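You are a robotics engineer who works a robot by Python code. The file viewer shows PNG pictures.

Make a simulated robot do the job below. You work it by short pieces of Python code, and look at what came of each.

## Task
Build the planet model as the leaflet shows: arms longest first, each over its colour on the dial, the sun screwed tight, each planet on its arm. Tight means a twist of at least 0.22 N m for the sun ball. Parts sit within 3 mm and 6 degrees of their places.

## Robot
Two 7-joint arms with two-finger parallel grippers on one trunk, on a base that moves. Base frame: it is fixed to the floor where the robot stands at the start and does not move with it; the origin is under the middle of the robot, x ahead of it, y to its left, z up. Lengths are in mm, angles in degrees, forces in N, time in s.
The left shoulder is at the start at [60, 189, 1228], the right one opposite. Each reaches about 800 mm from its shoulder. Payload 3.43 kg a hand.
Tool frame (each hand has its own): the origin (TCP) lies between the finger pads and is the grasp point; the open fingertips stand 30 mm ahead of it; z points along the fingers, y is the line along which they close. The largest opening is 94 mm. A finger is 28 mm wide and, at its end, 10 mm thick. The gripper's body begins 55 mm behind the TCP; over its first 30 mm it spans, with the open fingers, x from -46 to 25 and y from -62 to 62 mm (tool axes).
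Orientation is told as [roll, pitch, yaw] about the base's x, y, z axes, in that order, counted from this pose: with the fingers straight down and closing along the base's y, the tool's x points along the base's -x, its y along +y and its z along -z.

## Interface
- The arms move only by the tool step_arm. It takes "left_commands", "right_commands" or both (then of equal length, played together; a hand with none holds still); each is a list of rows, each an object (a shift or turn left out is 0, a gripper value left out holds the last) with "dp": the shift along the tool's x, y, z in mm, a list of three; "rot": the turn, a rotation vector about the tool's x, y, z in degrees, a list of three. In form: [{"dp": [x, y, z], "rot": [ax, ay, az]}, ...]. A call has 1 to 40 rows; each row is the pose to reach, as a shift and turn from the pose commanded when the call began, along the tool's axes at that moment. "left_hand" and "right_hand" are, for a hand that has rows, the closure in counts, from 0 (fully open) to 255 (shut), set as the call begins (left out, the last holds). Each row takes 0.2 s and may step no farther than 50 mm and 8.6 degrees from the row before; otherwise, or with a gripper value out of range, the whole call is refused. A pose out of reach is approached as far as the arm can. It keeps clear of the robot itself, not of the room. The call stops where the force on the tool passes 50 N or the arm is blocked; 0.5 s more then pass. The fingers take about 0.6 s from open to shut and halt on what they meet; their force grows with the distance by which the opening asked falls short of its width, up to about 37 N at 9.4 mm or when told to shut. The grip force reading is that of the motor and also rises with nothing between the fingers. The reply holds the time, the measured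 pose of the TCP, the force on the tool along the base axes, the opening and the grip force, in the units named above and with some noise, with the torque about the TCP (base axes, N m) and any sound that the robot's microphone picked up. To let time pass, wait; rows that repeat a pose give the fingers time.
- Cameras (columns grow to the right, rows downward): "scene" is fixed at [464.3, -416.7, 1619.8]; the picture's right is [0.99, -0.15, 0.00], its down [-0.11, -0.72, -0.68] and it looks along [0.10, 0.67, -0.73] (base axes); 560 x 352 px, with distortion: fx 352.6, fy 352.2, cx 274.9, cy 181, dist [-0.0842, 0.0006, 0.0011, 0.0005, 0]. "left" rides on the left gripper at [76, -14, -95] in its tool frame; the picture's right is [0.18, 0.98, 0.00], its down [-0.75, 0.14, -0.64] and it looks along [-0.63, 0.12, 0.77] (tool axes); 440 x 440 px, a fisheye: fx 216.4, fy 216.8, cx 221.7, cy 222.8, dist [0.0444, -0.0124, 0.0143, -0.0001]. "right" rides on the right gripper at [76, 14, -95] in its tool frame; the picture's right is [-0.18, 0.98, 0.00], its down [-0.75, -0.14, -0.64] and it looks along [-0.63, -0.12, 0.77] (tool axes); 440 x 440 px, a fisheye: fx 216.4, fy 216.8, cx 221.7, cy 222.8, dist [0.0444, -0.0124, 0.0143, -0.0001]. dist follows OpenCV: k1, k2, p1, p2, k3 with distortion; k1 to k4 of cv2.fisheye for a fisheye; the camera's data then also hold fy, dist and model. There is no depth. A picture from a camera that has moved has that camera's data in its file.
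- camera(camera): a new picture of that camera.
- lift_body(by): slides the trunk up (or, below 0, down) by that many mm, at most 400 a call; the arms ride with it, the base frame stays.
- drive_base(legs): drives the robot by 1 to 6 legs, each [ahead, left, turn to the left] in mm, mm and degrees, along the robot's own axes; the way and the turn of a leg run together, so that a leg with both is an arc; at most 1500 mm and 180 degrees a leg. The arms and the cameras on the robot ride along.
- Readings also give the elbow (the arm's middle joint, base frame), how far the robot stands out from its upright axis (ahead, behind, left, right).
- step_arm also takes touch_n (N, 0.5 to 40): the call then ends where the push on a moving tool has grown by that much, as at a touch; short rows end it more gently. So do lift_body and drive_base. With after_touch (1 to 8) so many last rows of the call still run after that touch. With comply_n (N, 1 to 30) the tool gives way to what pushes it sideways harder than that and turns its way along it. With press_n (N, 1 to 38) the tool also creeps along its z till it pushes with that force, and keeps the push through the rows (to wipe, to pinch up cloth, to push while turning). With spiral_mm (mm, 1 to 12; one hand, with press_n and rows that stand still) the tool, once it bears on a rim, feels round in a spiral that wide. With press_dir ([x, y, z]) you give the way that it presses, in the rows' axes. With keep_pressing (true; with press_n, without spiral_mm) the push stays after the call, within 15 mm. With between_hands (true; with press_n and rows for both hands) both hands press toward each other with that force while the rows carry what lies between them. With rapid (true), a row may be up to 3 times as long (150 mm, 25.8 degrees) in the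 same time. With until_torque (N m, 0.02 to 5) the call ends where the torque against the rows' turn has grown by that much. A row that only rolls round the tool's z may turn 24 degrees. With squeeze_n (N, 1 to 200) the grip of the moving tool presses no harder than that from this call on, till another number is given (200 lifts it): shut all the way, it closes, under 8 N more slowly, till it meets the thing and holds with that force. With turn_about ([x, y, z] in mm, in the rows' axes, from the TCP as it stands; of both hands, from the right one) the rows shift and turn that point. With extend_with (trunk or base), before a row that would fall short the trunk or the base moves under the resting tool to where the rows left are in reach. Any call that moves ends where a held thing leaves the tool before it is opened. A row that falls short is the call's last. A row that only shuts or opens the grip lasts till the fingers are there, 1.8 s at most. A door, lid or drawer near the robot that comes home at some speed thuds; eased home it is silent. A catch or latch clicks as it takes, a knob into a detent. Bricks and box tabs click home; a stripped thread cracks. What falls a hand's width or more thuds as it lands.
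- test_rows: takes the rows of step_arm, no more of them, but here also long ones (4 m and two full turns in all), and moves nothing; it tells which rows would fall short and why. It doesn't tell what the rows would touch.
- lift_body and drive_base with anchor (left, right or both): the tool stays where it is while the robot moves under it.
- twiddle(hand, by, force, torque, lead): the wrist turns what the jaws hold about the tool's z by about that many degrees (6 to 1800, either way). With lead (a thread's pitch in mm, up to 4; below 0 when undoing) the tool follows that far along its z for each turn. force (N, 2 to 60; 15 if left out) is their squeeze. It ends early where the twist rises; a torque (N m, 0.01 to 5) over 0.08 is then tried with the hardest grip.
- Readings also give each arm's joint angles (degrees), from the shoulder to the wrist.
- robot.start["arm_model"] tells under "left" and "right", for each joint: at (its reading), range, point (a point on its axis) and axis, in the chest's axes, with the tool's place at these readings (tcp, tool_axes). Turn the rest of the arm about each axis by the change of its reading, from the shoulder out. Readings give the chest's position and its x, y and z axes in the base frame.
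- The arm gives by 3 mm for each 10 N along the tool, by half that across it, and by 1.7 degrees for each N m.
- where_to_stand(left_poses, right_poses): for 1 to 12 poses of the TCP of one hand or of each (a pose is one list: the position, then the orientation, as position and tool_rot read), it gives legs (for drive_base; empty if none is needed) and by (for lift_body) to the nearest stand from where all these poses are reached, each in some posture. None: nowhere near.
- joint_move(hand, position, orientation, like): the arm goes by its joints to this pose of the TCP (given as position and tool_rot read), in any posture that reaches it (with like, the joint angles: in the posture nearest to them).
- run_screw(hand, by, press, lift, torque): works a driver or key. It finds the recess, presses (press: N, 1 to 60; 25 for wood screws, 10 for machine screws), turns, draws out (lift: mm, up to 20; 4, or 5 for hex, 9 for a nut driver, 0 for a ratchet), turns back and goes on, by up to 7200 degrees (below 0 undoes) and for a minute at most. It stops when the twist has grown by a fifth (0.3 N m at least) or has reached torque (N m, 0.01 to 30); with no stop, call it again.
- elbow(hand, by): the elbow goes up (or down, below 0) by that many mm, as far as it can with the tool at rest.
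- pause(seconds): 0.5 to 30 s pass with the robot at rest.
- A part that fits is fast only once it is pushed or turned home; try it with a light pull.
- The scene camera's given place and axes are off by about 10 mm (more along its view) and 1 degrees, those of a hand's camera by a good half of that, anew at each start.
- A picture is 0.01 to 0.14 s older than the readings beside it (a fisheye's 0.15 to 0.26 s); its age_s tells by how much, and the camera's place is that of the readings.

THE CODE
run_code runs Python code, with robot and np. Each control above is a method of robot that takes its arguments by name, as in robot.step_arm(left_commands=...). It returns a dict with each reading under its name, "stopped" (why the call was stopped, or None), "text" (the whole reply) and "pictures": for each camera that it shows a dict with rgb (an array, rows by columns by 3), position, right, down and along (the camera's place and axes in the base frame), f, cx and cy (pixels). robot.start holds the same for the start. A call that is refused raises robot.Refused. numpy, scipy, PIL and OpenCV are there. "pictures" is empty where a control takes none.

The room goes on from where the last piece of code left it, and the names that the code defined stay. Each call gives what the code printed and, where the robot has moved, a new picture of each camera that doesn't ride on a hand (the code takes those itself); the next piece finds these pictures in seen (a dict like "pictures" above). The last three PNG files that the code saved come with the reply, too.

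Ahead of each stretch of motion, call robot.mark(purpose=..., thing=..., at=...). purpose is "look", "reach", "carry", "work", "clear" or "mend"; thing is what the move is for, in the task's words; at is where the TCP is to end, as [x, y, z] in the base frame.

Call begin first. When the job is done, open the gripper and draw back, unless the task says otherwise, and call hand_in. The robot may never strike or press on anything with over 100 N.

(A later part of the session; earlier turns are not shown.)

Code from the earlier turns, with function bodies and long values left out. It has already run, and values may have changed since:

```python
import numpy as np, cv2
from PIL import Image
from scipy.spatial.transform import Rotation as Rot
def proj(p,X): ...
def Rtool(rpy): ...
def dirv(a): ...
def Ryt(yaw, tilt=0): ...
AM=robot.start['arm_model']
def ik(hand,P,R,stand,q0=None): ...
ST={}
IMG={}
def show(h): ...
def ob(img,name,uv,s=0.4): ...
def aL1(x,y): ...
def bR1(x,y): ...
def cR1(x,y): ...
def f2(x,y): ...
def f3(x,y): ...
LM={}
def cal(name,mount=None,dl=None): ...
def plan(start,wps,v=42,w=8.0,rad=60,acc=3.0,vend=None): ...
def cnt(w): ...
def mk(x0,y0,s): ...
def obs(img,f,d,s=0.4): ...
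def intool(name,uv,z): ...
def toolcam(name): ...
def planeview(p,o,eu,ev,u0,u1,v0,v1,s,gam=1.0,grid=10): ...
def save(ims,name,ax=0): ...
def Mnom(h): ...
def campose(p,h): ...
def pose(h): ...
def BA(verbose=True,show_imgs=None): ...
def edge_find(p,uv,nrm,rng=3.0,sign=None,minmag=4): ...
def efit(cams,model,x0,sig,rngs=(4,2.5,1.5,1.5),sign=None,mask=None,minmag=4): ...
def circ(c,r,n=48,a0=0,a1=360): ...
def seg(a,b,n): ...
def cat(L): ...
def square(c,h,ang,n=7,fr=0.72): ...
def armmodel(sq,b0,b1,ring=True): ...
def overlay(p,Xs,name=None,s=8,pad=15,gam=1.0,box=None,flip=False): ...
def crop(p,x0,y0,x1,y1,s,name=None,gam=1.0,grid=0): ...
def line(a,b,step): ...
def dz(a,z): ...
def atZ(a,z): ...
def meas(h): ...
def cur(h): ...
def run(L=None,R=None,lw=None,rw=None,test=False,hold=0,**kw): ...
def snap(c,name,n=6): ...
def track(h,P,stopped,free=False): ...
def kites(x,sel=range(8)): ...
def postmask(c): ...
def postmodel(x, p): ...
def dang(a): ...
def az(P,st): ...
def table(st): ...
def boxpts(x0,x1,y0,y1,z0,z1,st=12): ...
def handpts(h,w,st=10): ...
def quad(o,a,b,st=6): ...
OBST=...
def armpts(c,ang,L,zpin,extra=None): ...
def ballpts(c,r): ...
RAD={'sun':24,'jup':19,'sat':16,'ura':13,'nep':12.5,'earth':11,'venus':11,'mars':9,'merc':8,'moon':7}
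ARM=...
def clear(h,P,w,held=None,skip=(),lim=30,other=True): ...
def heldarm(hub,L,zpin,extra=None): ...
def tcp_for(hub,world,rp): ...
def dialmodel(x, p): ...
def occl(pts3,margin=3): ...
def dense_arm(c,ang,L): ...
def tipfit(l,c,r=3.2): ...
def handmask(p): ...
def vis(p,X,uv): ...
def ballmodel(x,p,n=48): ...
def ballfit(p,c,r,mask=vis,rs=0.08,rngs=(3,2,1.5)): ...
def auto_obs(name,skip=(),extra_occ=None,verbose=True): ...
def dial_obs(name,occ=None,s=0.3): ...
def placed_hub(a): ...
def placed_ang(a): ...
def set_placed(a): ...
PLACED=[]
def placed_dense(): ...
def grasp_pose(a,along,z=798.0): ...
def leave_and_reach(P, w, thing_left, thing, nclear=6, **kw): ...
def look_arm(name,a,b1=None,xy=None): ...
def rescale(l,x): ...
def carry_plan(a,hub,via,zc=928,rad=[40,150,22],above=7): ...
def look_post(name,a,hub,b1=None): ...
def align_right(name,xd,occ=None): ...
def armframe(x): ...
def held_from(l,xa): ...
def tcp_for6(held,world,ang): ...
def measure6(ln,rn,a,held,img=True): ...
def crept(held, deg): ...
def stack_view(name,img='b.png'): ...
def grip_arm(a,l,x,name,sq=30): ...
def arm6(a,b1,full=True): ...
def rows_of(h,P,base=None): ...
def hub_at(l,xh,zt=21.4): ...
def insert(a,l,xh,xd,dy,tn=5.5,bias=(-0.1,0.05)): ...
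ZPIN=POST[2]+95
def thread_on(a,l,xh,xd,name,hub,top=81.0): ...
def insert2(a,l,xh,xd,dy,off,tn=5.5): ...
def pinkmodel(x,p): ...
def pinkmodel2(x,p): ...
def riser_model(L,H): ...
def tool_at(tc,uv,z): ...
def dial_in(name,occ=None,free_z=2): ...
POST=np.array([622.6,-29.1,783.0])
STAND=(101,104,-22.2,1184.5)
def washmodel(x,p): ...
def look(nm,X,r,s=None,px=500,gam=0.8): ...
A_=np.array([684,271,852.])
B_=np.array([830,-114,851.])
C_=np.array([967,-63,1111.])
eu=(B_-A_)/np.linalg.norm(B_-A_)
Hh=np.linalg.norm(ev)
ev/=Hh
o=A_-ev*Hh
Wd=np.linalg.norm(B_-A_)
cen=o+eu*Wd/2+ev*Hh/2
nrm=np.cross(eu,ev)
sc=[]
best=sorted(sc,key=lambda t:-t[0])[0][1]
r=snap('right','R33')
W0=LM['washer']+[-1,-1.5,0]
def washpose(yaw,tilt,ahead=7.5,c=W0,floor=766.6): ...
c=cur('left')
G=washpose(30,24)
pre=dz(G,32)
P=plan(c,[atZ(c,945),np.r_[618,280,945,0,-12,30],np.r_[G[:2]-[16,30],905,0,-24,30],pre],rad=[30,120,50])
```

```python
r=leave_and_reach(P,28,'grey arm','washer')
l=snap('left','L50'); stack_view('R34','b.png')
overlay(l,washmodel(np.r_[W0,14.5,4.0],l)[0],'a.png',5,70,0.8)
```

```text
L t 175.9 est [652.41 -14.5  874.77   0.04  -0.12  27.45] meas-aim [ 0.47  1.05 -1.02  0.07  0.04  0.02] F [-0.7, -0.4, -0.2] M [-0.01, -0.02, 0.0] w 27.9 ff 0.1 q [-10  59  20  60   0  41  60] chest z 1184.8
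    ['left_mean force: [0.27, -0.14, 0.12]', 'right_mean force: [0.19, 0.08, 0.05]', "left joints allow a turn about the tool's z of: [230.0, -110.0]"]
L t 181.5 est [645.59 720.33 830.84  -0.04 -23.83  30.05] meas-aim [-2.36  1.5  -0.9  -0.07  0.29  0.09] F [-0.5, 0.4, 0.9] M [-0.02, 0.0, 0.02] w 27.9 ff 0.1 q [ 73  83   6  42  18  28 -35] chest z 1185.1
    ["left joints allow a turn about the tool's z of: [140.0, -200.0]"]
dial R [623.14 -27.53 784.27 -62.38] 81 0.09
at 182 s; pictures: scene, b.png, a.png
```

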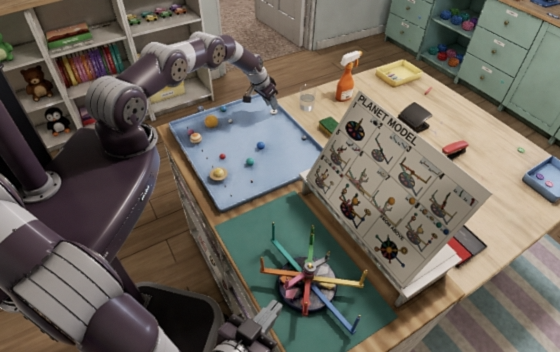

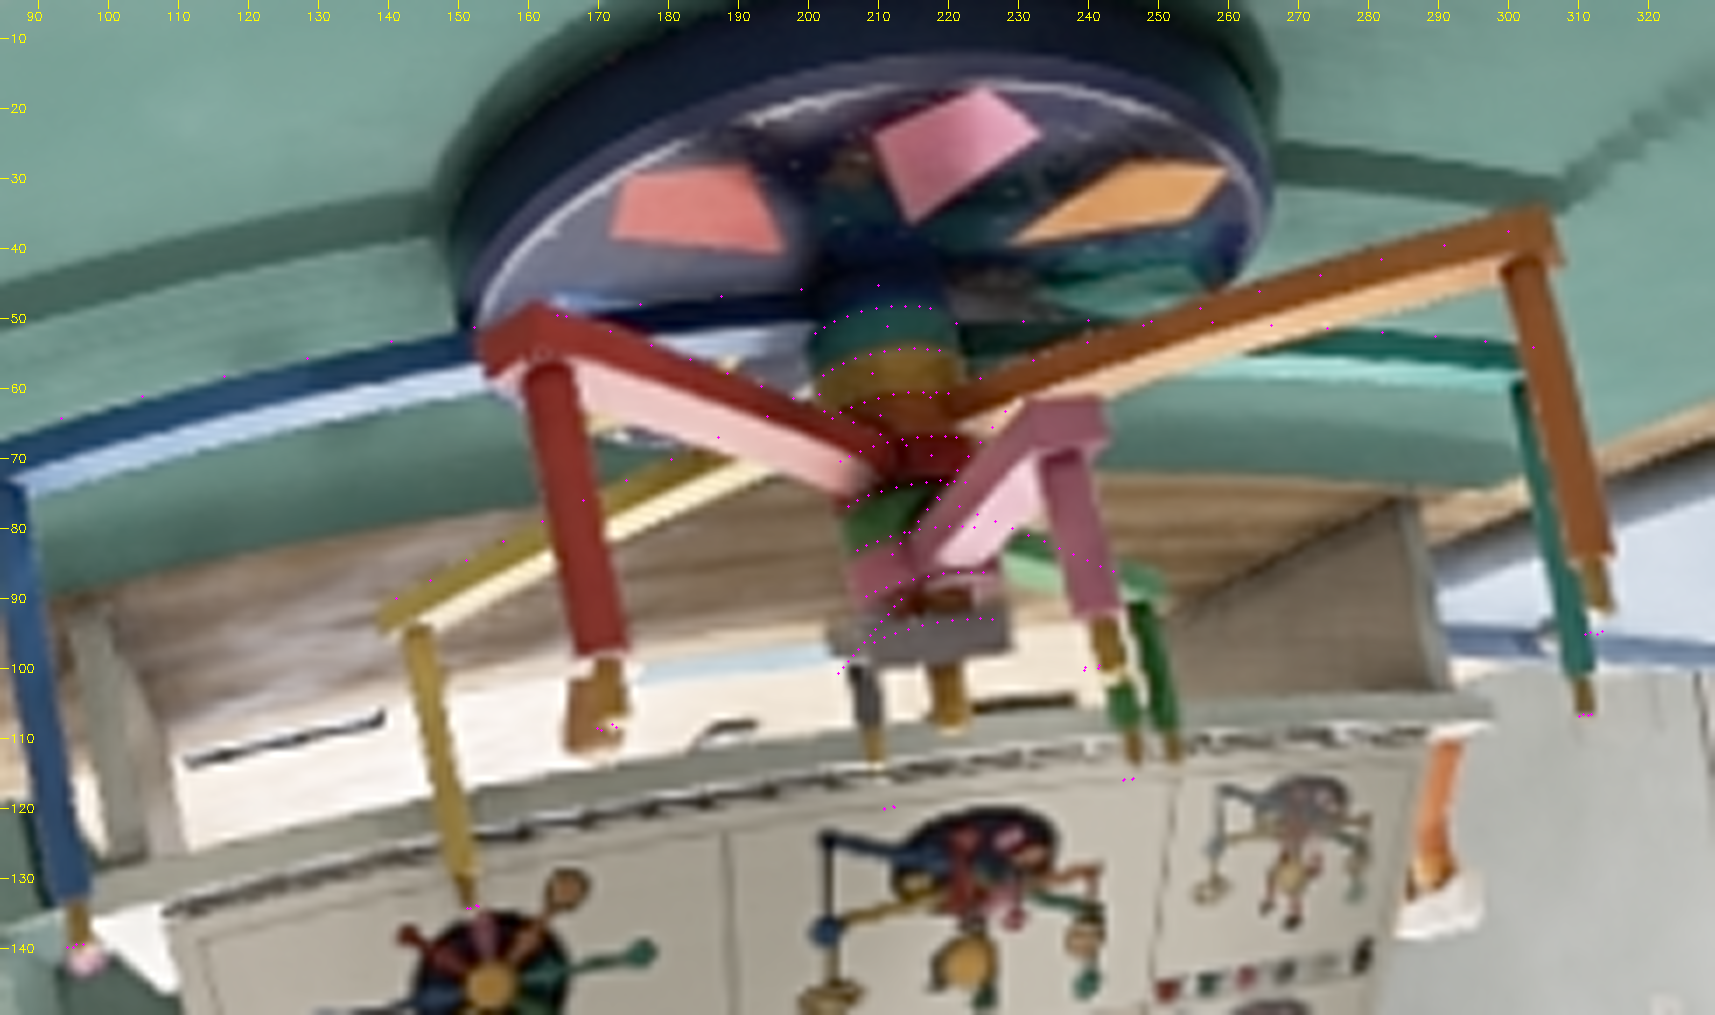

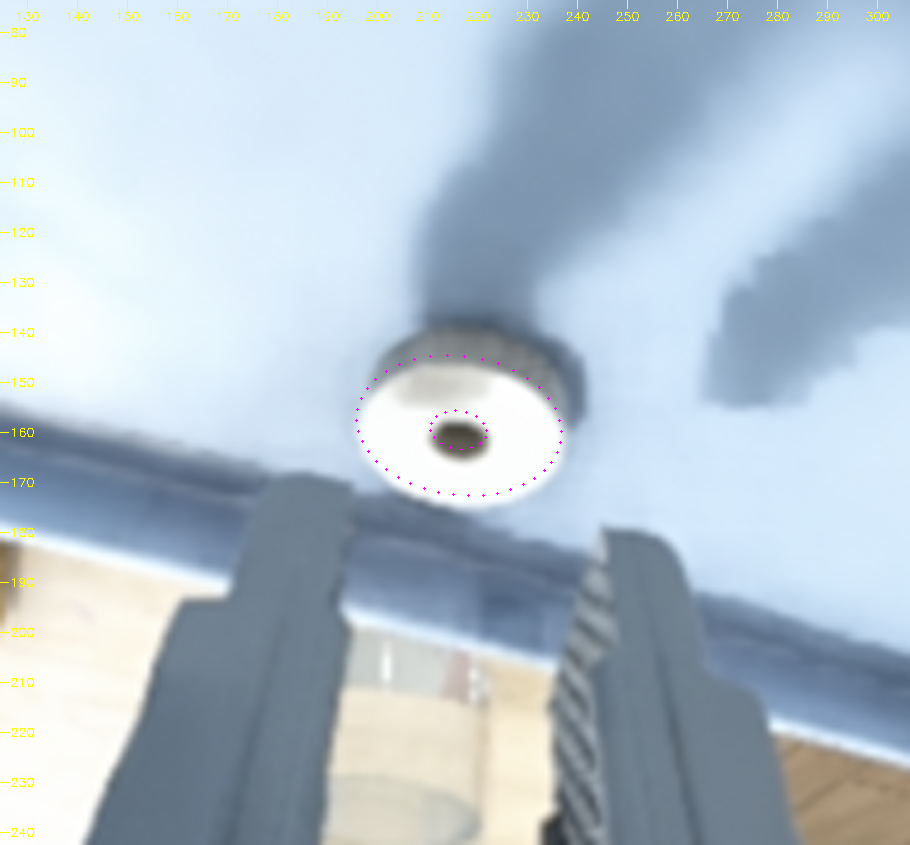

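```python
s=snap('scene','S1',12); r=align_right('R34',np.r_[POST])
a=crop(np.asarray(r['rgb'])[::-1,::-1],185,305,255,385,12,None,0.7)
r0=align_right('R33',np.r_[POST]); a0=crop(np.asarray(r0['rgb'])[::-1,::-1],185,305,255,385,12,None,0.7)
save([a0,a],'a.png',1)
pts=[POST+[0,0,89.5]]+[POST+ARM[k][0]*dirv(placed_ang(k))+[0,0,ZPIN-783] for k in PLACED]
overlay(s,np.array(pts),'b.png',9,12,0.8)
x,inf=efit(l,washmodel,np.r_[W0,14.5,4.0],[3,3,0,0.5,0.5],mask=vis); print(x,inf['mad'],inf['inl'])
x,inf=efit(l,washmodel,np.r_[W0,14.5,4.0],[3,3,3,0,0.5],mask=vis); print(x,inf['mad'],inf['inl'])
```

```text
dial R [623.14 -27.53 784.27 -62.38] 81 0.09
dial R [623.12 -26.18 784.49 -62.21] 80 0.11
[660.58 726.99 773.76  14.86   4.01] 0.12 0.93
[658.24 725.4  776.31  14.5    3.91] 0.11 0.93
at 182 s; pictures: a.png, b.png
```

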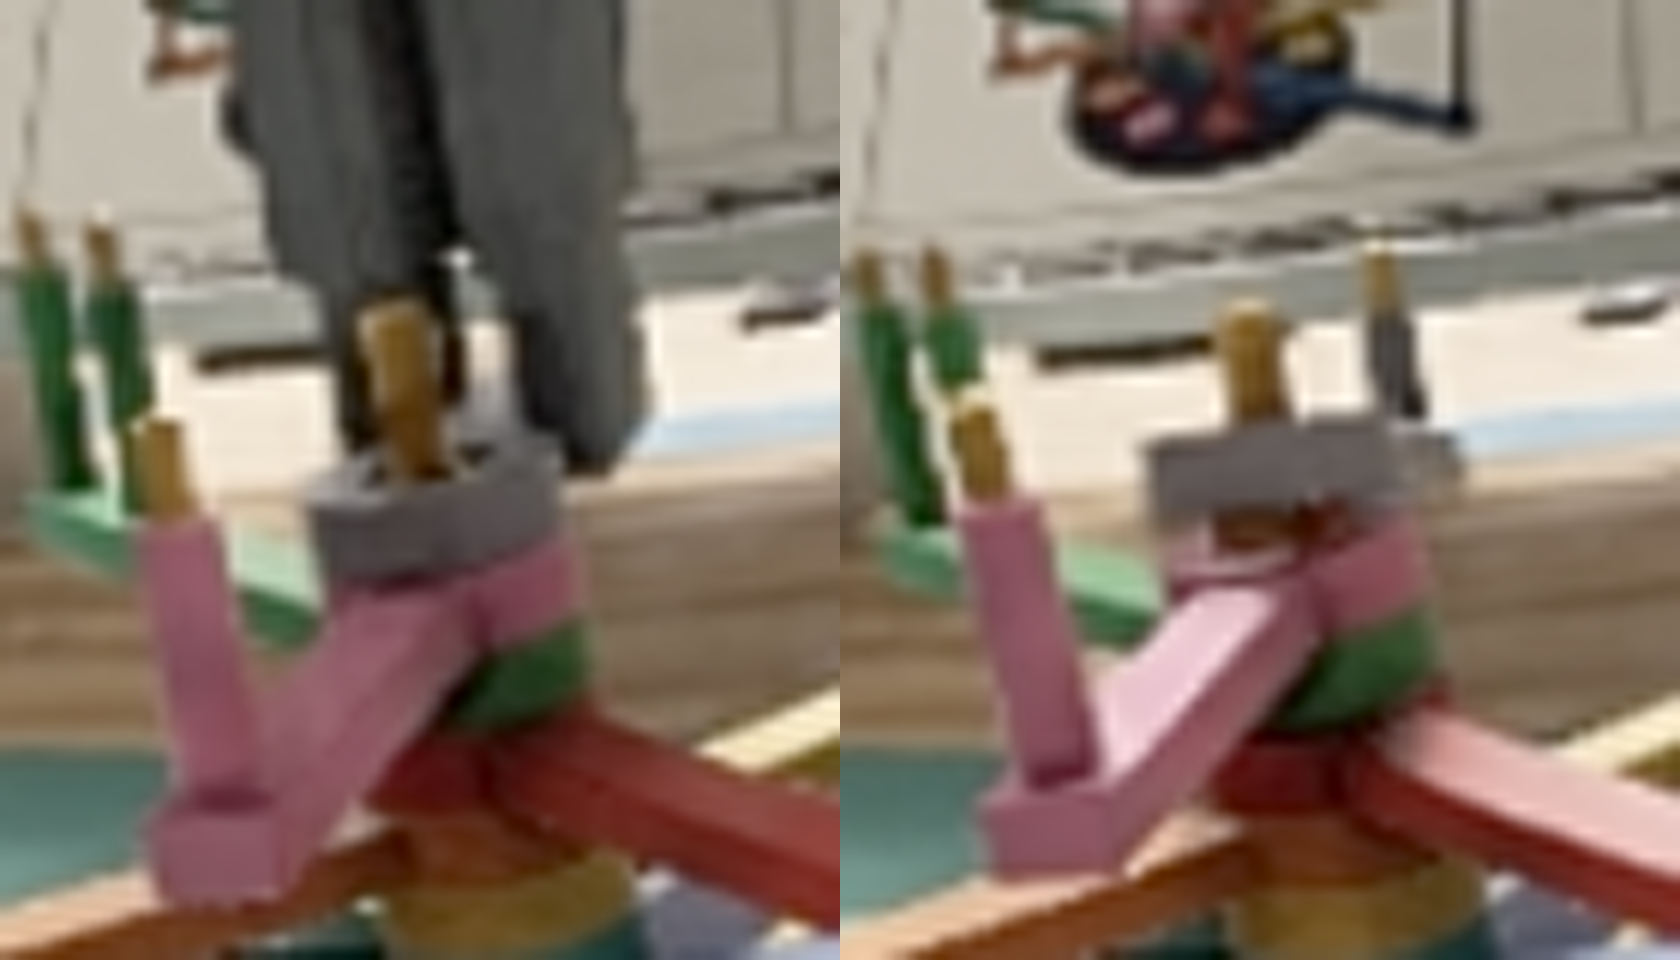

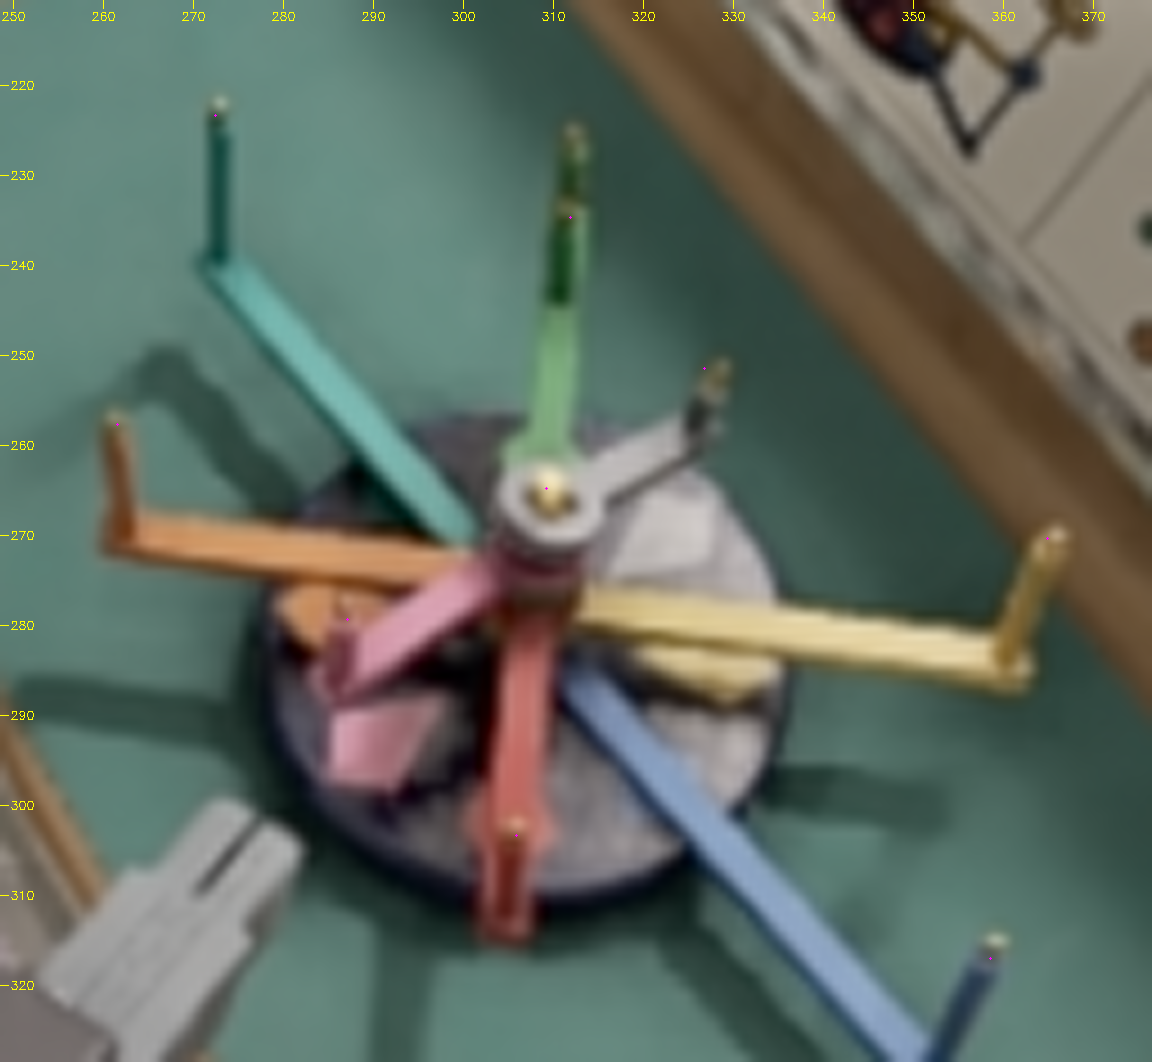

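```python
G=washpose(30,24,7.5,np.array([660.3,726.8,774])); c=cur('left')
robot.mark(purpose='reach',thing='washer',at=[float(v) for v in G[:3]])
P=line(c,dz(G,8),6)+line(dz(G,8),dz(G,-3),2.0)
r=run(P,lw=42,touch_n=2)
l=snap('left','L51'); x,inf=efit(l,washmodel,np.r_[660.3,726.8,773.8,14.7,4.0],[3,3,0,0.5,0.5],mask=vis,rngs=(6,4,2,1.5)); print(x,inf['mad'],inf['inl'])
print('in tool',l['Rt'].T@(x[:3]-l['tcp']))
overlay(l,washmodel(x,l)[0],'a.png',6,45,0.8)
```

```text
L t 184.6 est [654.22 722.93 799.84  -0.01 -24.07  30.02] meas-aim [-0.18 -0.8   3.14 -0.02 -0.17  0.05] F [0.4, 0.5, 1.2] M [0.02, -0.01, 0.04] w 41.8 ff 0.0 q [ 73  95   1  31  16  31 -32] chest z 1185.1
    ["left joints allow a turn about the tool's z of: [140.0, -200.0]", "stopped in row 11 (left hand): the force on the tool changed by as much as was asked; the commanded pose now lies on the row's line, as far along as the tool got"]
[660.73 727.96 773.8   14.82   4.05] 0.15 0.96
in tool [ 3.18  1.09 27.1 ]
at 185 s; pictures: scene, a.png
```

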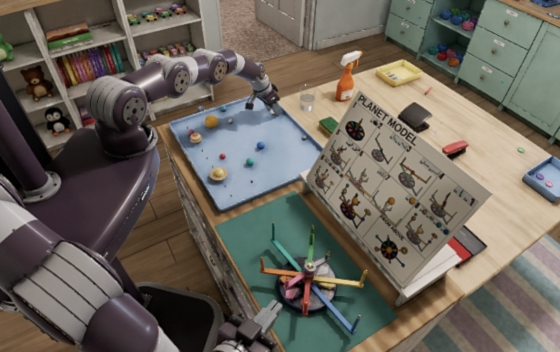

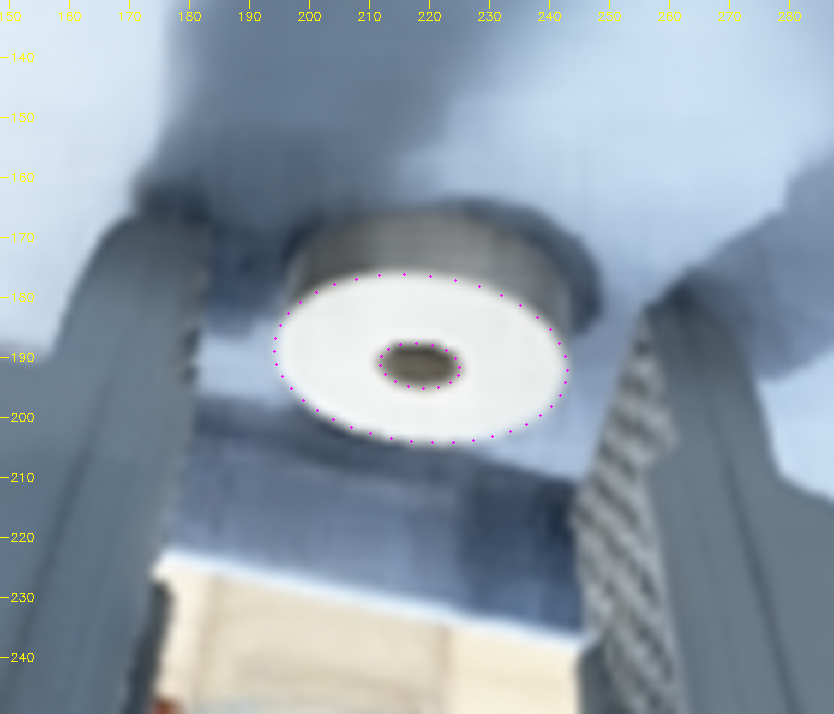

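```python
c=cur('left'); g=c.copy(); g[:3]+=2.5*dirv(30)+1.0*dirv(120)+[0,0,0.3]
run([g]); r=run([cur('left')],lw=0,hold=2,squeeze_n=30)
l=snap('left','L52'); x,inf=efit(l,washmodel,np.r_[660.7,727.9,774.4,14.7,4.0],[3,3,0,0.5,0.5],mask=vis,rngs=(6,4,2,1.5)); print(x,inf['mad'],inf['inl'])
print('in tool',l['Rt'].T@(x[:3]-l['tcp']))
overlay(l,washmodel(x,l)[0],'a.png',8,25,0.8)
```

```text
L t 184.9 est [655.37 724.24 800.07   0.   -24.07  30.  ] meas-aim [-1.52 -2.39 -0.2   0.03 -0.01 -0.05] F [-3.8, -0.6, 4.3] M [-0.13, 0.11, -0.01] w 41.8 ff 0.0 q [ 73  96   0  30  15  32 -32] chest z 1185.1
    ["left joints allow a turn about the tool's z of: [140.0, -200.0]"]
L t 186.1 est [655.51 724.11 799.92  -0.06 -24.08  30.  ] meas-aim [ 0.55 -0.48 -0.59 -0.2  -0.03  0.  ] F [0.2, -0.3, 1.8] M [0.02, 0.03, 0.02] w 27.7 ff 28.2 q [ 73  96  -1  30  16  33 -32] chest z 1185.1
    ['left_mean force: [-0.32, -0.1, 1.9]', 'right_mean force: [-0.32, -0.1, -0.02]', "left joints allow a turn about the tool's z of: [140.0, -200.0]"]
[660.84 727.21 774.4   15.14   4.05] 0.17 0.97
in tool [ 4.78  0.04 25.81]
at 186 s; pictures: scene, a.png
```

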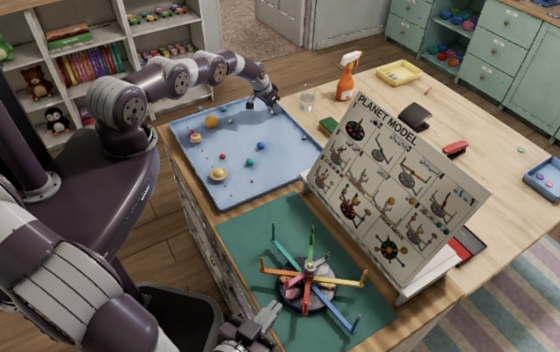

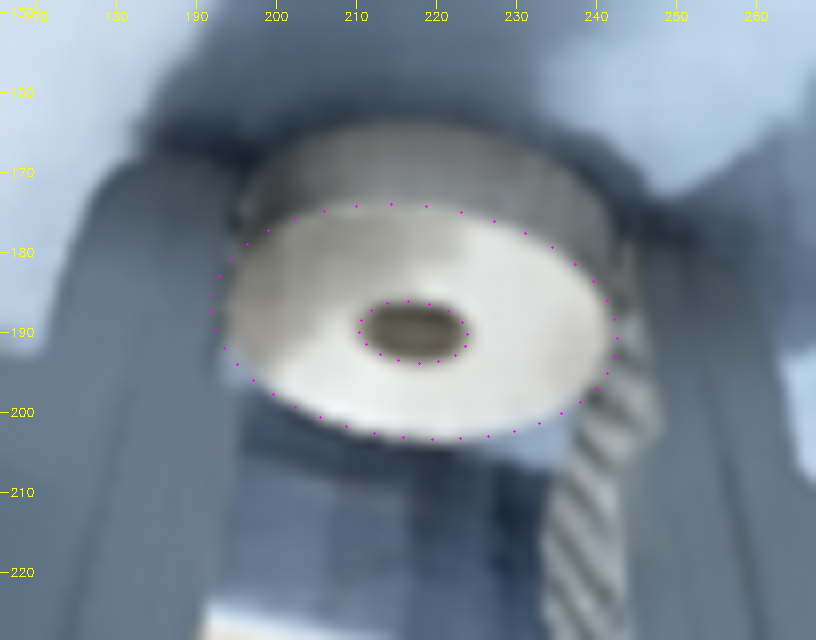

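```python
def washmodel2(x,p): # top centre, R, r, thickness, tilt rx ry
    Q=Rot.from_rotvec(np.radians([x[6],x[7],0])).as_matrix(); v=p['position']-x[:3]; a=np.degrees(np.arctan2(v[1],v[0]))
    X,T=cat([circ(np.zeros(3),x[3],16,a-55,a+55),circ(np.zeros(3),x[3],16,a+125,a+235),circ(np.zeros(3),x[4],20),circ(np.array([0,0,-x[5]]),x[3],16,a-55,a+55)])
    return X@Q.T+x[:3],T@Q.T
for nm in ('L50','L51','L52'):
    p=cal(nm); x,inf=efit(p,washmodel2,np.r_[660.7,727.4,774.5,14.8,4.05,8,0,0],[3,3,0,1,0.5,1,0,0],mask=vis,rngs=(3,2,1.5)); print(nm,x,inf['n'],inf['mad'],inf['inl'],'tool',p['Rt'].T@(x[:3]-p['tcp']))
WT=np.array([5.2,0,25.1]); ax_t=Ryt(30,24).T@[0,0,1.]; WB=WT-8*ax_t; print(WB)
TIP=np.array([623.6,-29.0,872.5])
c=cur('left'); pre=tcp_for(WB,TIP+[0,0,14],[0,-24,-10]); print(pre)
P=plan(c,[dz(c,75),np.r_[625,330,945,0,-24,10],np.r_[pre[:2]+[0,15],948,0,-24,-10],pre],rad=[45,150,30])
held=circ(WB,14.8,20)[0]
clear('left',P,28,held,lim=45); run(P,test=True); print(np.round(P,0))
```

```text
L50 [659.98 726.51 774.5   14.96   3.98   6.67   0.     0.  ] 66 0.12 0.88 tool [ 8.53 -1.82 57.82]
L51 [659.97 727.32 774.5   14.84   4.02   8.49   0.     0.  ] 62 0.08 0.89 tool [ 3.78  0.93 26.06]
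L52 [660.69 727.16 774.5   15.13   4.05   7.11   0.     0.  ] 61 0.13 0.93 tool [ 4.88  0.08 25.66]
[ 8.45  0.   32.41]
[618.22 -28.05 919.55   0.   -24.   -10.  ]
clearance 23 rows {'post': (14.3, 23), 'arm_green': (43.1, 20), 'arm_pink': (34.6, 23), 'arm_grey': (25.7, 23), 'glass': (40.4, 1)}
23 rows every row is in reach
[[656. 724. 807.  -0. -24.  30.]
 [656. 724. 828.  -0. -24.  30.]
 [655. 716. 861.  -0. -24.  30.]
 [652. 682. 882.  -0. -24.  28.]
 [649. 641. 890.  -0. -24.  26.]
 [646. 601. 897.  -0. -24.  24.]
 [643. 560. 904.  -0. -24.  22.]
 [640. 519. 911.  -0. -24.  20.]
 [636. 478. 919.  -0. -24.  18.]
 [633. 437. 925.  -0. -24.  15.]
 [631. 396. 931.  -0. -24.  13.]
 [628. 355. 936.  -0. -24.  11.]
 [626. 314. 940.  -0. -24.   9.]
 [625. 272. 943.  -0. -24.   7.]
 [623. 231. 945.  -0. -24.   4.]
 [622. 189. 946.  -0. -24.   2.]
 [621. 148. 947.   0. -24.  -1.]
 [621. 106. 947.   0. -24.  -3.]
 [620.  64. 947.   0. -24.  -5.]
 [619.  23. 948.   0. -24.  -8.]
 [618. -11. 941.   0. -24. -10.]
 [618. -25. 926.   0. -24. -10.]
 [618. -28. 920.   0. -24. -10.]]
at 186 s; pictures: scene
```

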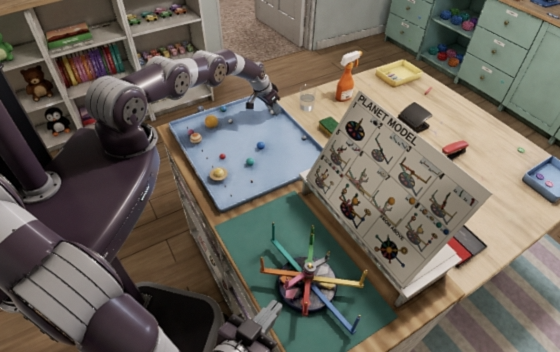

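```python
robot.mark(purpose='carry',thing='washer',at=[float(v) for v in (pre[:3]-[0,0,32])])
r=run(P)
l=snap('left','L53'); rr=snap('right','R35')
x,inf=efit(l,washmodel2,np.r_[l['tcp']+l['Rt']@WT,14.9,4.05,8,0,0],[2,2,0,1,0.5,1,3,3],mask=vis,rngs=(3,2,1.5)); print(x,inf['n'],inf['mad'],inf['inl'],'tool',l['Rt'].T@(x[:3]-l['tcp']))
overlay(l,np.vstack([washmodel2(x,l)[0],circ(TIP,3.2,12)[0]]),'a.png',7,45,0.8)
r=align_right('R35',POST)
overlay(r,np.vstack([washmodel2(x,r)[0],circ(TIP,3.2,12)[0]]),'b.png',12,0,0.7,box=(185,70,260,145),flip=True)
```

```text
L t 191.6 est [620.03 -28.57 917.43   0.08 -23.89  -9.88] meas-aim [ 1.88 -0.54 -2.2   0.13  0.19  0.21] F [-0.1, -0.7, 0.2] M [0.0, 0.03, 0.01] w 27.7 ff 28.8 q [-19  48  11  97 102 -12 -73] chest z 1185.7
    ["left joints allow a turn about the tool's z of: [100.0, -300.0]"]
[625.6  -29.37 892.38  14.48   3.95   8.21   0.14  -0.23] 63 0.17 0.9 tool [ 5.    0.13 25.19]
dial R [623.52 -26.26 784.24 -62.31] 81 0.11
at 192 s; pictures: scene, a.png, b.png
```

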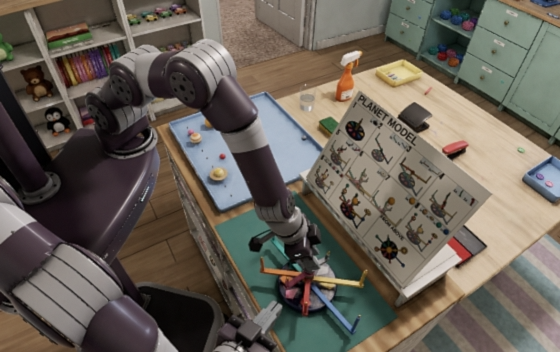

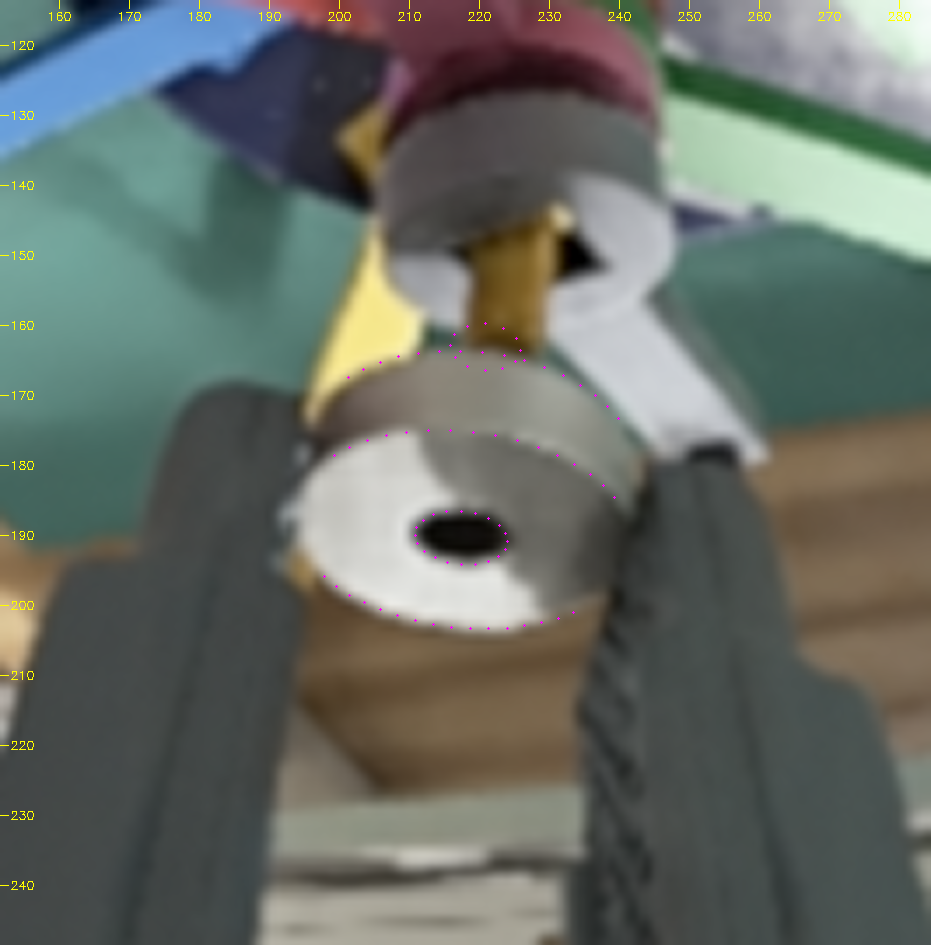

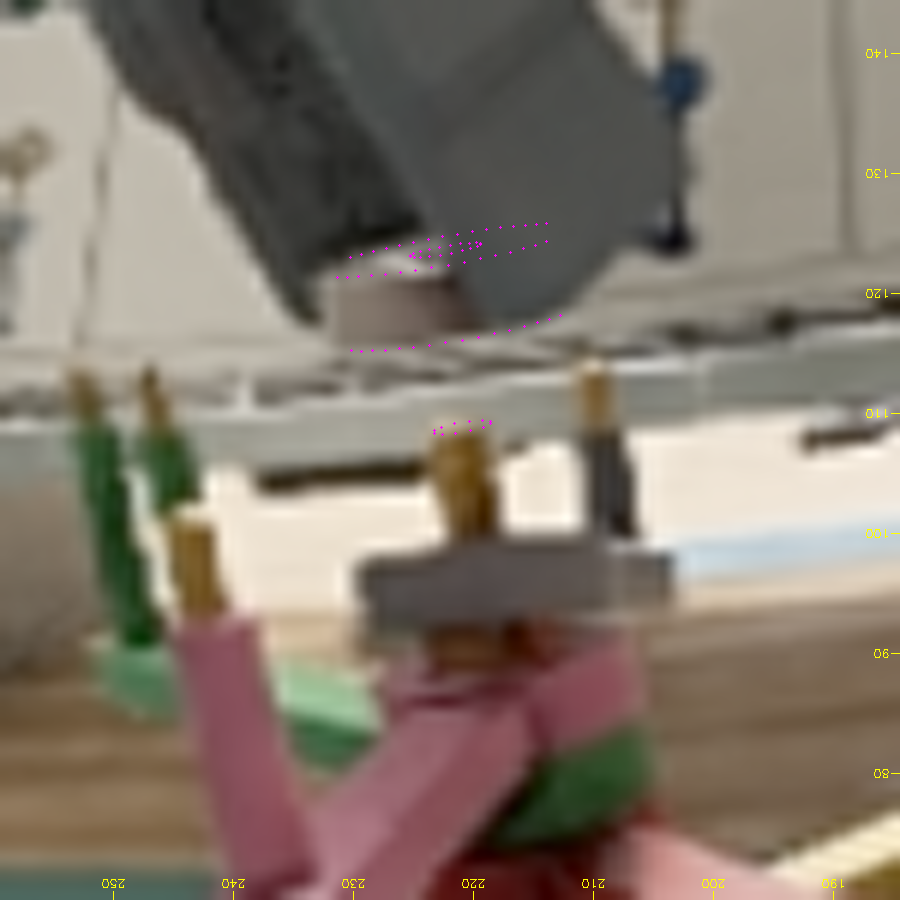

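```python
def cylsil(c,r,z0,z1,p,n=8,sides=(1,-1)):
    v=np.r_[c[:2]-p['position'][:2],0]; D=np.linalg.norm(v); v/=D; e=np.cross([0,0,1.],v); out=[]
    for s_ in sides:
        o=np.r_[c[:2],0]-v*r*r/D+s_*e*r*np.sqrt(1-(r/D)**2); out.append(seg(o+[0,0,z0],o+[0,0,z1],n))
    return cat(out)
xd,_=dial_in('L53',free_z=2); xd0,_=dial_in('L53',free_z=0)
x,inf=efit(l,lambda x,p:cylsil(x[:2],x[2],862,868,p),np.r_[xd0[:2]+[0,1],3.6],[2,2,0.5],rngs=(3,2,1.5)); print('thread L',x,inf['n'],inf['mad'])
thL=x.copy()
r=align_right('R35',xd0)
x,inf=efit(r,lambda x,p:cylsil(x[:2],x[2],863,870,p),np.r_[xd0[:2],3.6],[2,2,0.5],rngs=(3,2,1.5)); print('thread R',x,inf['n'],inf['mad'])
thR=x.copy()
def pv(p,c,u,v0,v1,s,gam=0.7):
    v=np.r_[c[:2]-p['position'][:2],0]; v/=np.linalg.norm(v); e=np.cross(v,[0,0,1.]); im=planeview(p,np.r_[c[:2],0],e,[0,0,-1.],-u,u,-v1,-v0,s,gam,5); return im,e
a,eL=pv(l,thL,22,845,910,14); b,eR=pv(r,thR,22,845,910,14); save([a,b],'a.png',1); print(eL,eR)
```

```text
dial L53 [623.69 -27.57 783.34 -62.6 ] 60 0.11 0.9
dial L53 [623.82 -27.62 783.   -62.62] 59 0.14 0.9
thread L [623.7  -27.37   3.75] 14 0.15
dial R [623.52 -26.26 784.24 -62.31] 81 0.11
thread R [623.74 -27.51   3.49] 16 0.19
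[-0.05 -1.    0.  ] [ 0.72 -0.7   0.  ]
at 192 s; pictures: a.png
```

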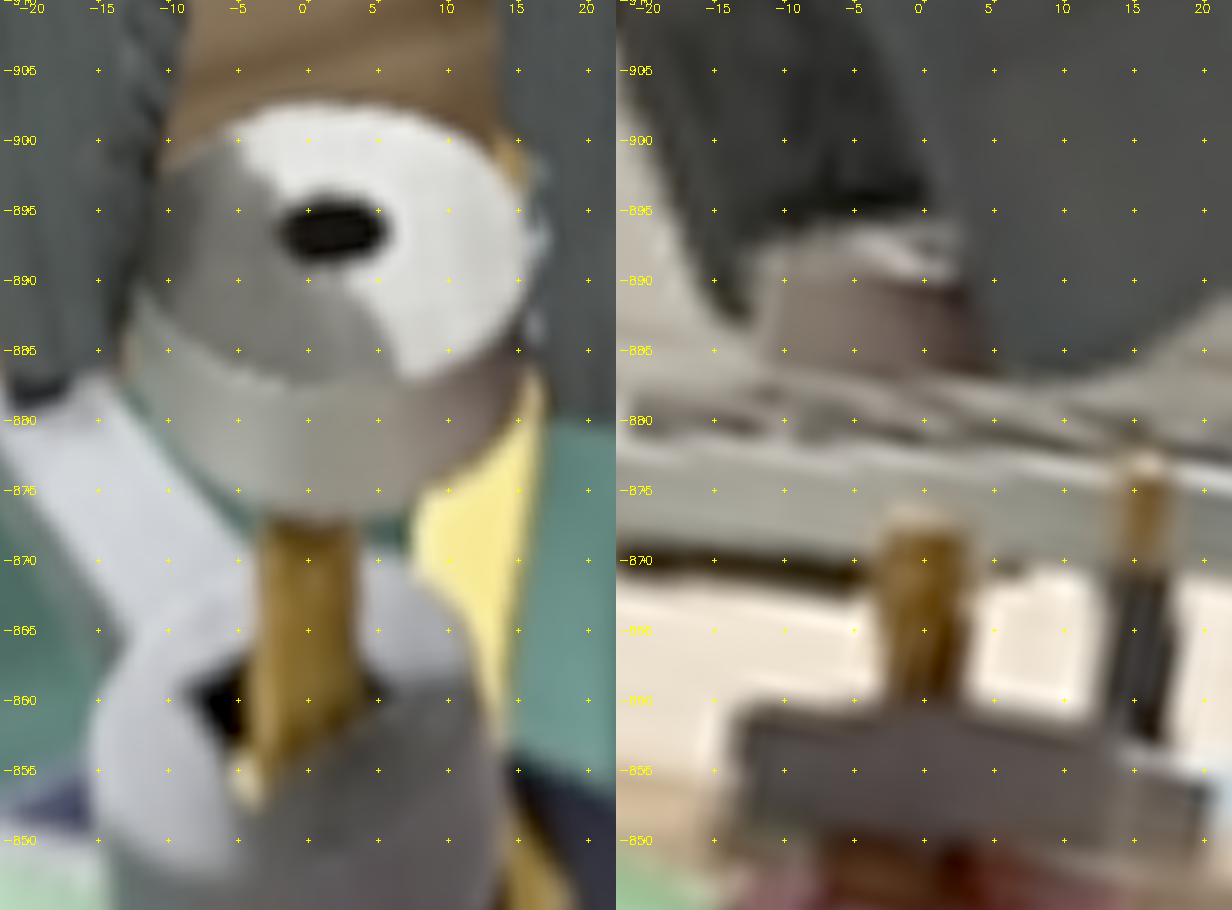

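```python
POST=np.array([623.75,-27.45,783.0]); TIP=POST+[0,0,89.8]
c=cur('left'); g=c+[-1.6,1.95,-8.5,0,0,0]; g[3:]=[0,-24,-10]
run(line(c,g,4.5),hold=1)
def wash_check(ln,rn):
    l=snap('left',ln); snap('right',rn)
    xw,inf=efit(l,washmodel2,np.r_[l['tcp']+l['Rt']@WT,14.6,4.0,8.2,0,0],[2,2,0,1,0.5,1,3,3],mask=vis,rngs=(3,2,1.5)); print('washer',xw,inf['n'],inf['mad'],inf['inl'],'tool',l['Rt'].T@(xw[:3]-l['tcp']))
    xd0,_=dial_in(ln,free_z=0); r=align_right(rn,xd0)
    a,eL=pv(l,xd0,22,840,900,14); b,eR=pv(r,xd0,22,840,900,14); save([a,b],'a.png',1); print('offset',xw[:2]-xd0[:2]); return l,r,xw,xd0
l,r,xw,xd0=wash_check('L54','R36')
```

```text
L t 192.4 est [618.3  -26.79 909.24   0.09 -24.04 -10.11] meas-aim [-0.26 -0.34  0.62  0.31 -0.13 -0.38] F [-0.1, 0.3, 0.0] M [-0.02, 0.03, 0.0] w 27.7 ff 28.4 q [-19  47  16  95  96 -12 -67] chest z 1185.7
    ["left joints allow a turn about the tool's z of: [110.0, -300.0]"]
washer [623.92 -27.7  884.2   14.36   3.92   8.48   0.12  -0.79] 63 0.12 0.97 tool [ 5.    0.05 25.19]
dial L54 [624.09 -28.88 783.   -62.33] 66 0.27 0.79
dial R [623.62 -26.09 784.16 -62.33] 82 0.11
offset [-0.17  1.18]
at 192 s; pictures: scene, a.png
```

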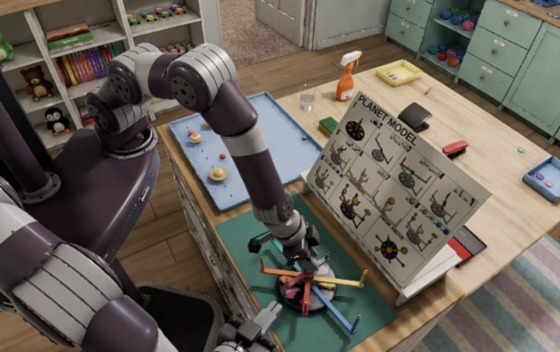

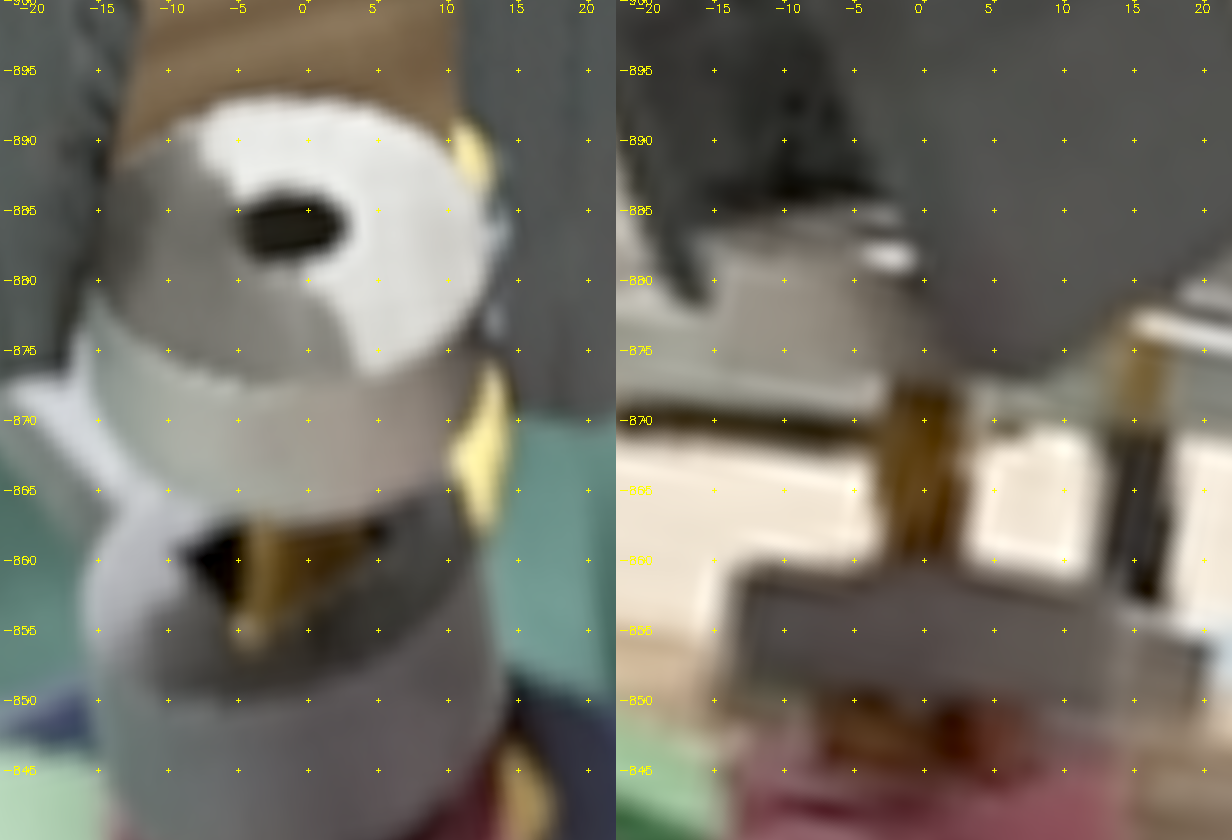

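```python
c=cur('left'); g=c+[0.05,-0.9,-0.5,0,0,0]
P=[g,dz(g,-0.5)]+line(dz(g,-0.5),dz(g,-6),1.4)+line(dz(g,-6),dz(g,-24),2.5)
r=run(P,touch_n=5)
l,r,xw,xd0=wash_check('L55','R37')
```

```text
L t 196.0 est [618.47 -27.64 887.26   0.16 -24.05 -10.19] meas-aim [ 0.34  0.13  2.53  0.18 -0.04 -0.2 ] F [-0.7, 0.1, 0.0] M [0.01, -0.01, -0.02] w 27.7 ff 28.8 q [-19  48  21  90  90 -12 -62] chest z 1185.6
    ["left joints allow a turn about the tool's z of: [120.0, -300.0]", "stopped in row 14 (left hand): the force on the tool changed by as much as was asked; the commanded pose now lies on the row's line, as far along as the tool got"]
washer [624.27 -28.36 862.22  14.43   4.19   8.53   0.9   -0.84] 60 0.11 0.87 tool [ 4.88  0.24 25.24]
dial L55 [623.32 -28.   783.   -62.45] 80 0.19 0.8
dial R [623.1  -26.02 784.48 -62.21] 80 0.11
offset [ 0.95 -0.36]
at 196 s; pictures: scene, a.png
```

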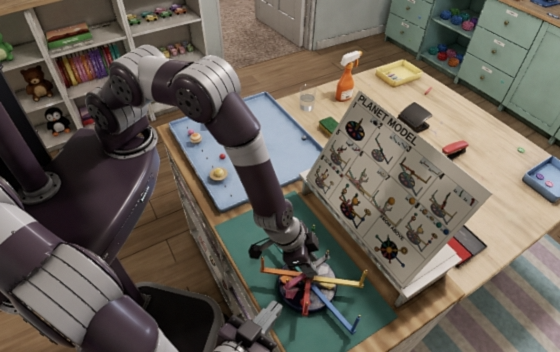

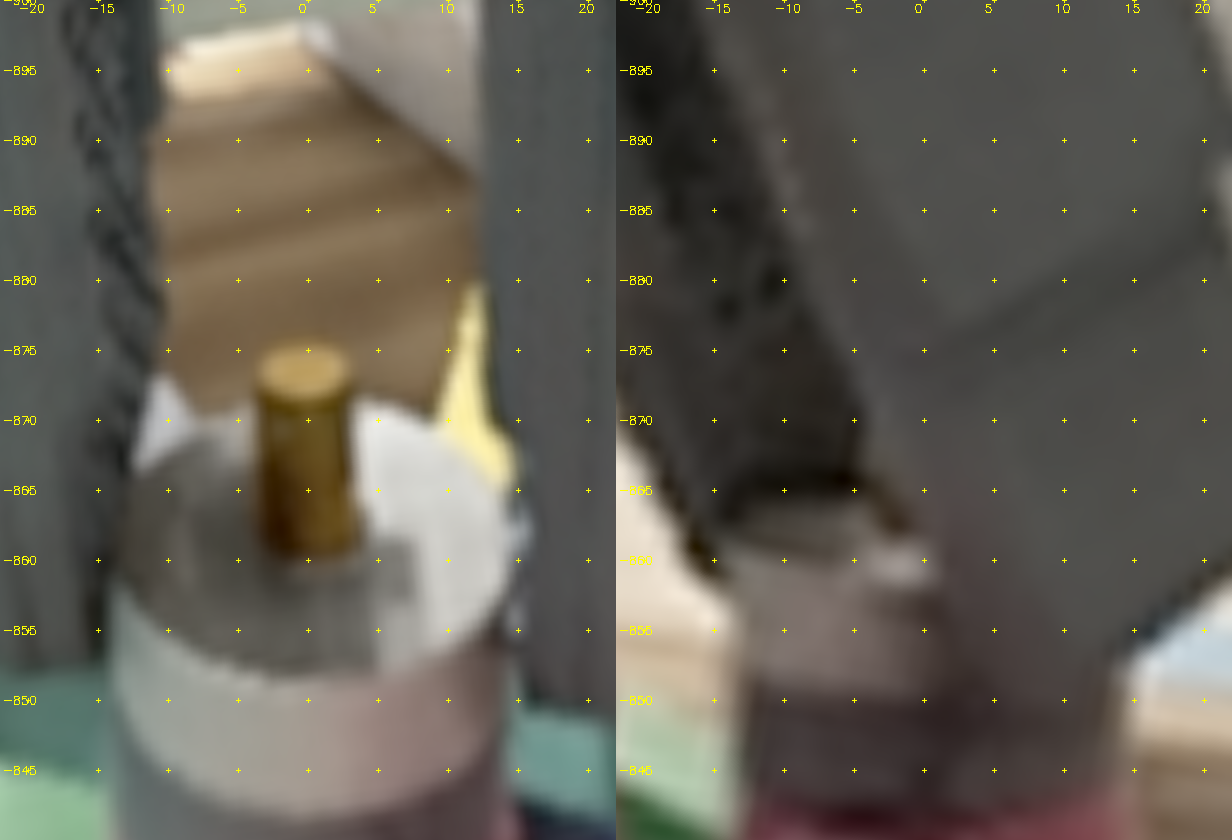

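```python
def bestviews(k,n=3,side=False):
    sc=[]
    for nm in IMG:
        p=cal(nm); v=LM[k]-p['position']; D=np.linalg.norm(v)
        if v@p['along']<0.3*D or p['cam']=='scene': continue
        X=ballmodel(np.r_[LM[k],RAD[k]*1.2],p)[0]
        if vis(p,X,proj(p,X)).mean()<0.98: continue
        sc.append((D*(1+(4*abs(v[2])/D)**2 if side else 1),nm,round(D),round(float(np.degrees(np.arcsin(-v[2]/D))))))
    return [s[1:] for s in sorted(sc)[:n]]
rows=[]
for k in ('sun','sat','jup'):
    bv=bestviews(k,2)+bestviews(k,6,True)[::3]; print(k,bv); rows.append(np.hstack([look(b[0],LM[k],42,px=400) for b in bv]))
Image.fromarray(np.vstack(rows)).save('a.png')
c=cur('left'); S0_=LM['sun']+[-0.3,-0.3,0]; print(az(S0_,STAND))
pre=np.r_[S0_[:2],S0_[2]+15+45,0,0,80]
P=plan(c,[atZ(c,945),np.r_[500,330,935,0,-8,40],np.r_[pre[:2]+[8,-25],905,0,0,80],pre],rad=[25,150,40])
clear('left',P,40,lim=45); clear('left',P[6:],70,lim=45,skip=('post','arm_grey','arm_green','arm_pink')); run(P,test=True); print(np.round(P,0))
```

```text
sun [('L46', 179, 30), ('L45', 183, 31), ('L46', 179, 30), ('R3', 931, 8)]
sat [('L5', 265, 52), ('L39', 307, 48), ('R2', 656, 12), ('R26', 652, 13)]
jup [('L46', 116, 53), ('L45', 122, 54), ('R2', 845, 9), ('R26', 841, 9)]
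67.09309313523916
clearance 23 rows {'post': (14.0, 1), 'arm_teal': (33.3, 7), 'arm_or': (38.9, 1), 'arm_red': (30.1, 1), 'arm_green': (21.3, 1), 'arm_pink': (12.9, 1), 'arm_grey': (6.3, 1), 'sun': (10.8, 23)}
clearance 17 rows {'arm_teal': (29.5, 1), 'sun': (20.7, 17)}
23 rows left hand would fall short: row 17, 18, 19, 20, 21, 22, 23 (row 17: joint 5 at its end (1 is at the shoulder); short by 32.0 mm and 4.0 degrees; another posture of the arm reaches the last pose; with extend_with the robot looks for a place from which the rows are in reach)
[[618. -28. 894.   0. -24. -10.]
 [618. -28. 914.   0. -24. -10.]
 [614. -15. 943.   0. -23.  -8.]
 [602.  23. 944.   0. -22.  -3.]
 [589.  62. 942.   0. -20.   2.]
 [576. 101. 941.   0. -18.   8.]
 [563. 139. 940.   0. -17.  13.]
 [550. 178. 939.   0. -15.  19.]
 [538. 216. 938.   0. -13.  24.]
 [525. 255. 937.   0. -12.  29.]
 [513. 294. 935.   0. -10.  35.]
 [502. 333. 932.   0.  -9.  40.]
 [490. 372. 930.   0.  -7.  45.]
 [479. 411. 927.   0.  -6.  50.]
 [468. 450. 924.   0.  -5.  55.]
 [458. 489. 920.   0.  -4.  60.]
 [447. 528. 917.   0.  -3.  65.]
 [437. 568. 913.   0.  -2.  69.]
 [427. 607. 909.   0.  -1.  74.]
 [416. 644. 899.   0.  -0.  78.]
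 [410. 667. 875.   0.  -0.  80.]
 [407. 676. 857.   0.   0.  80.]
 [406. 678. 851.   0.   0.  80.]]
at 196 s; pictures: scene, a.png
```

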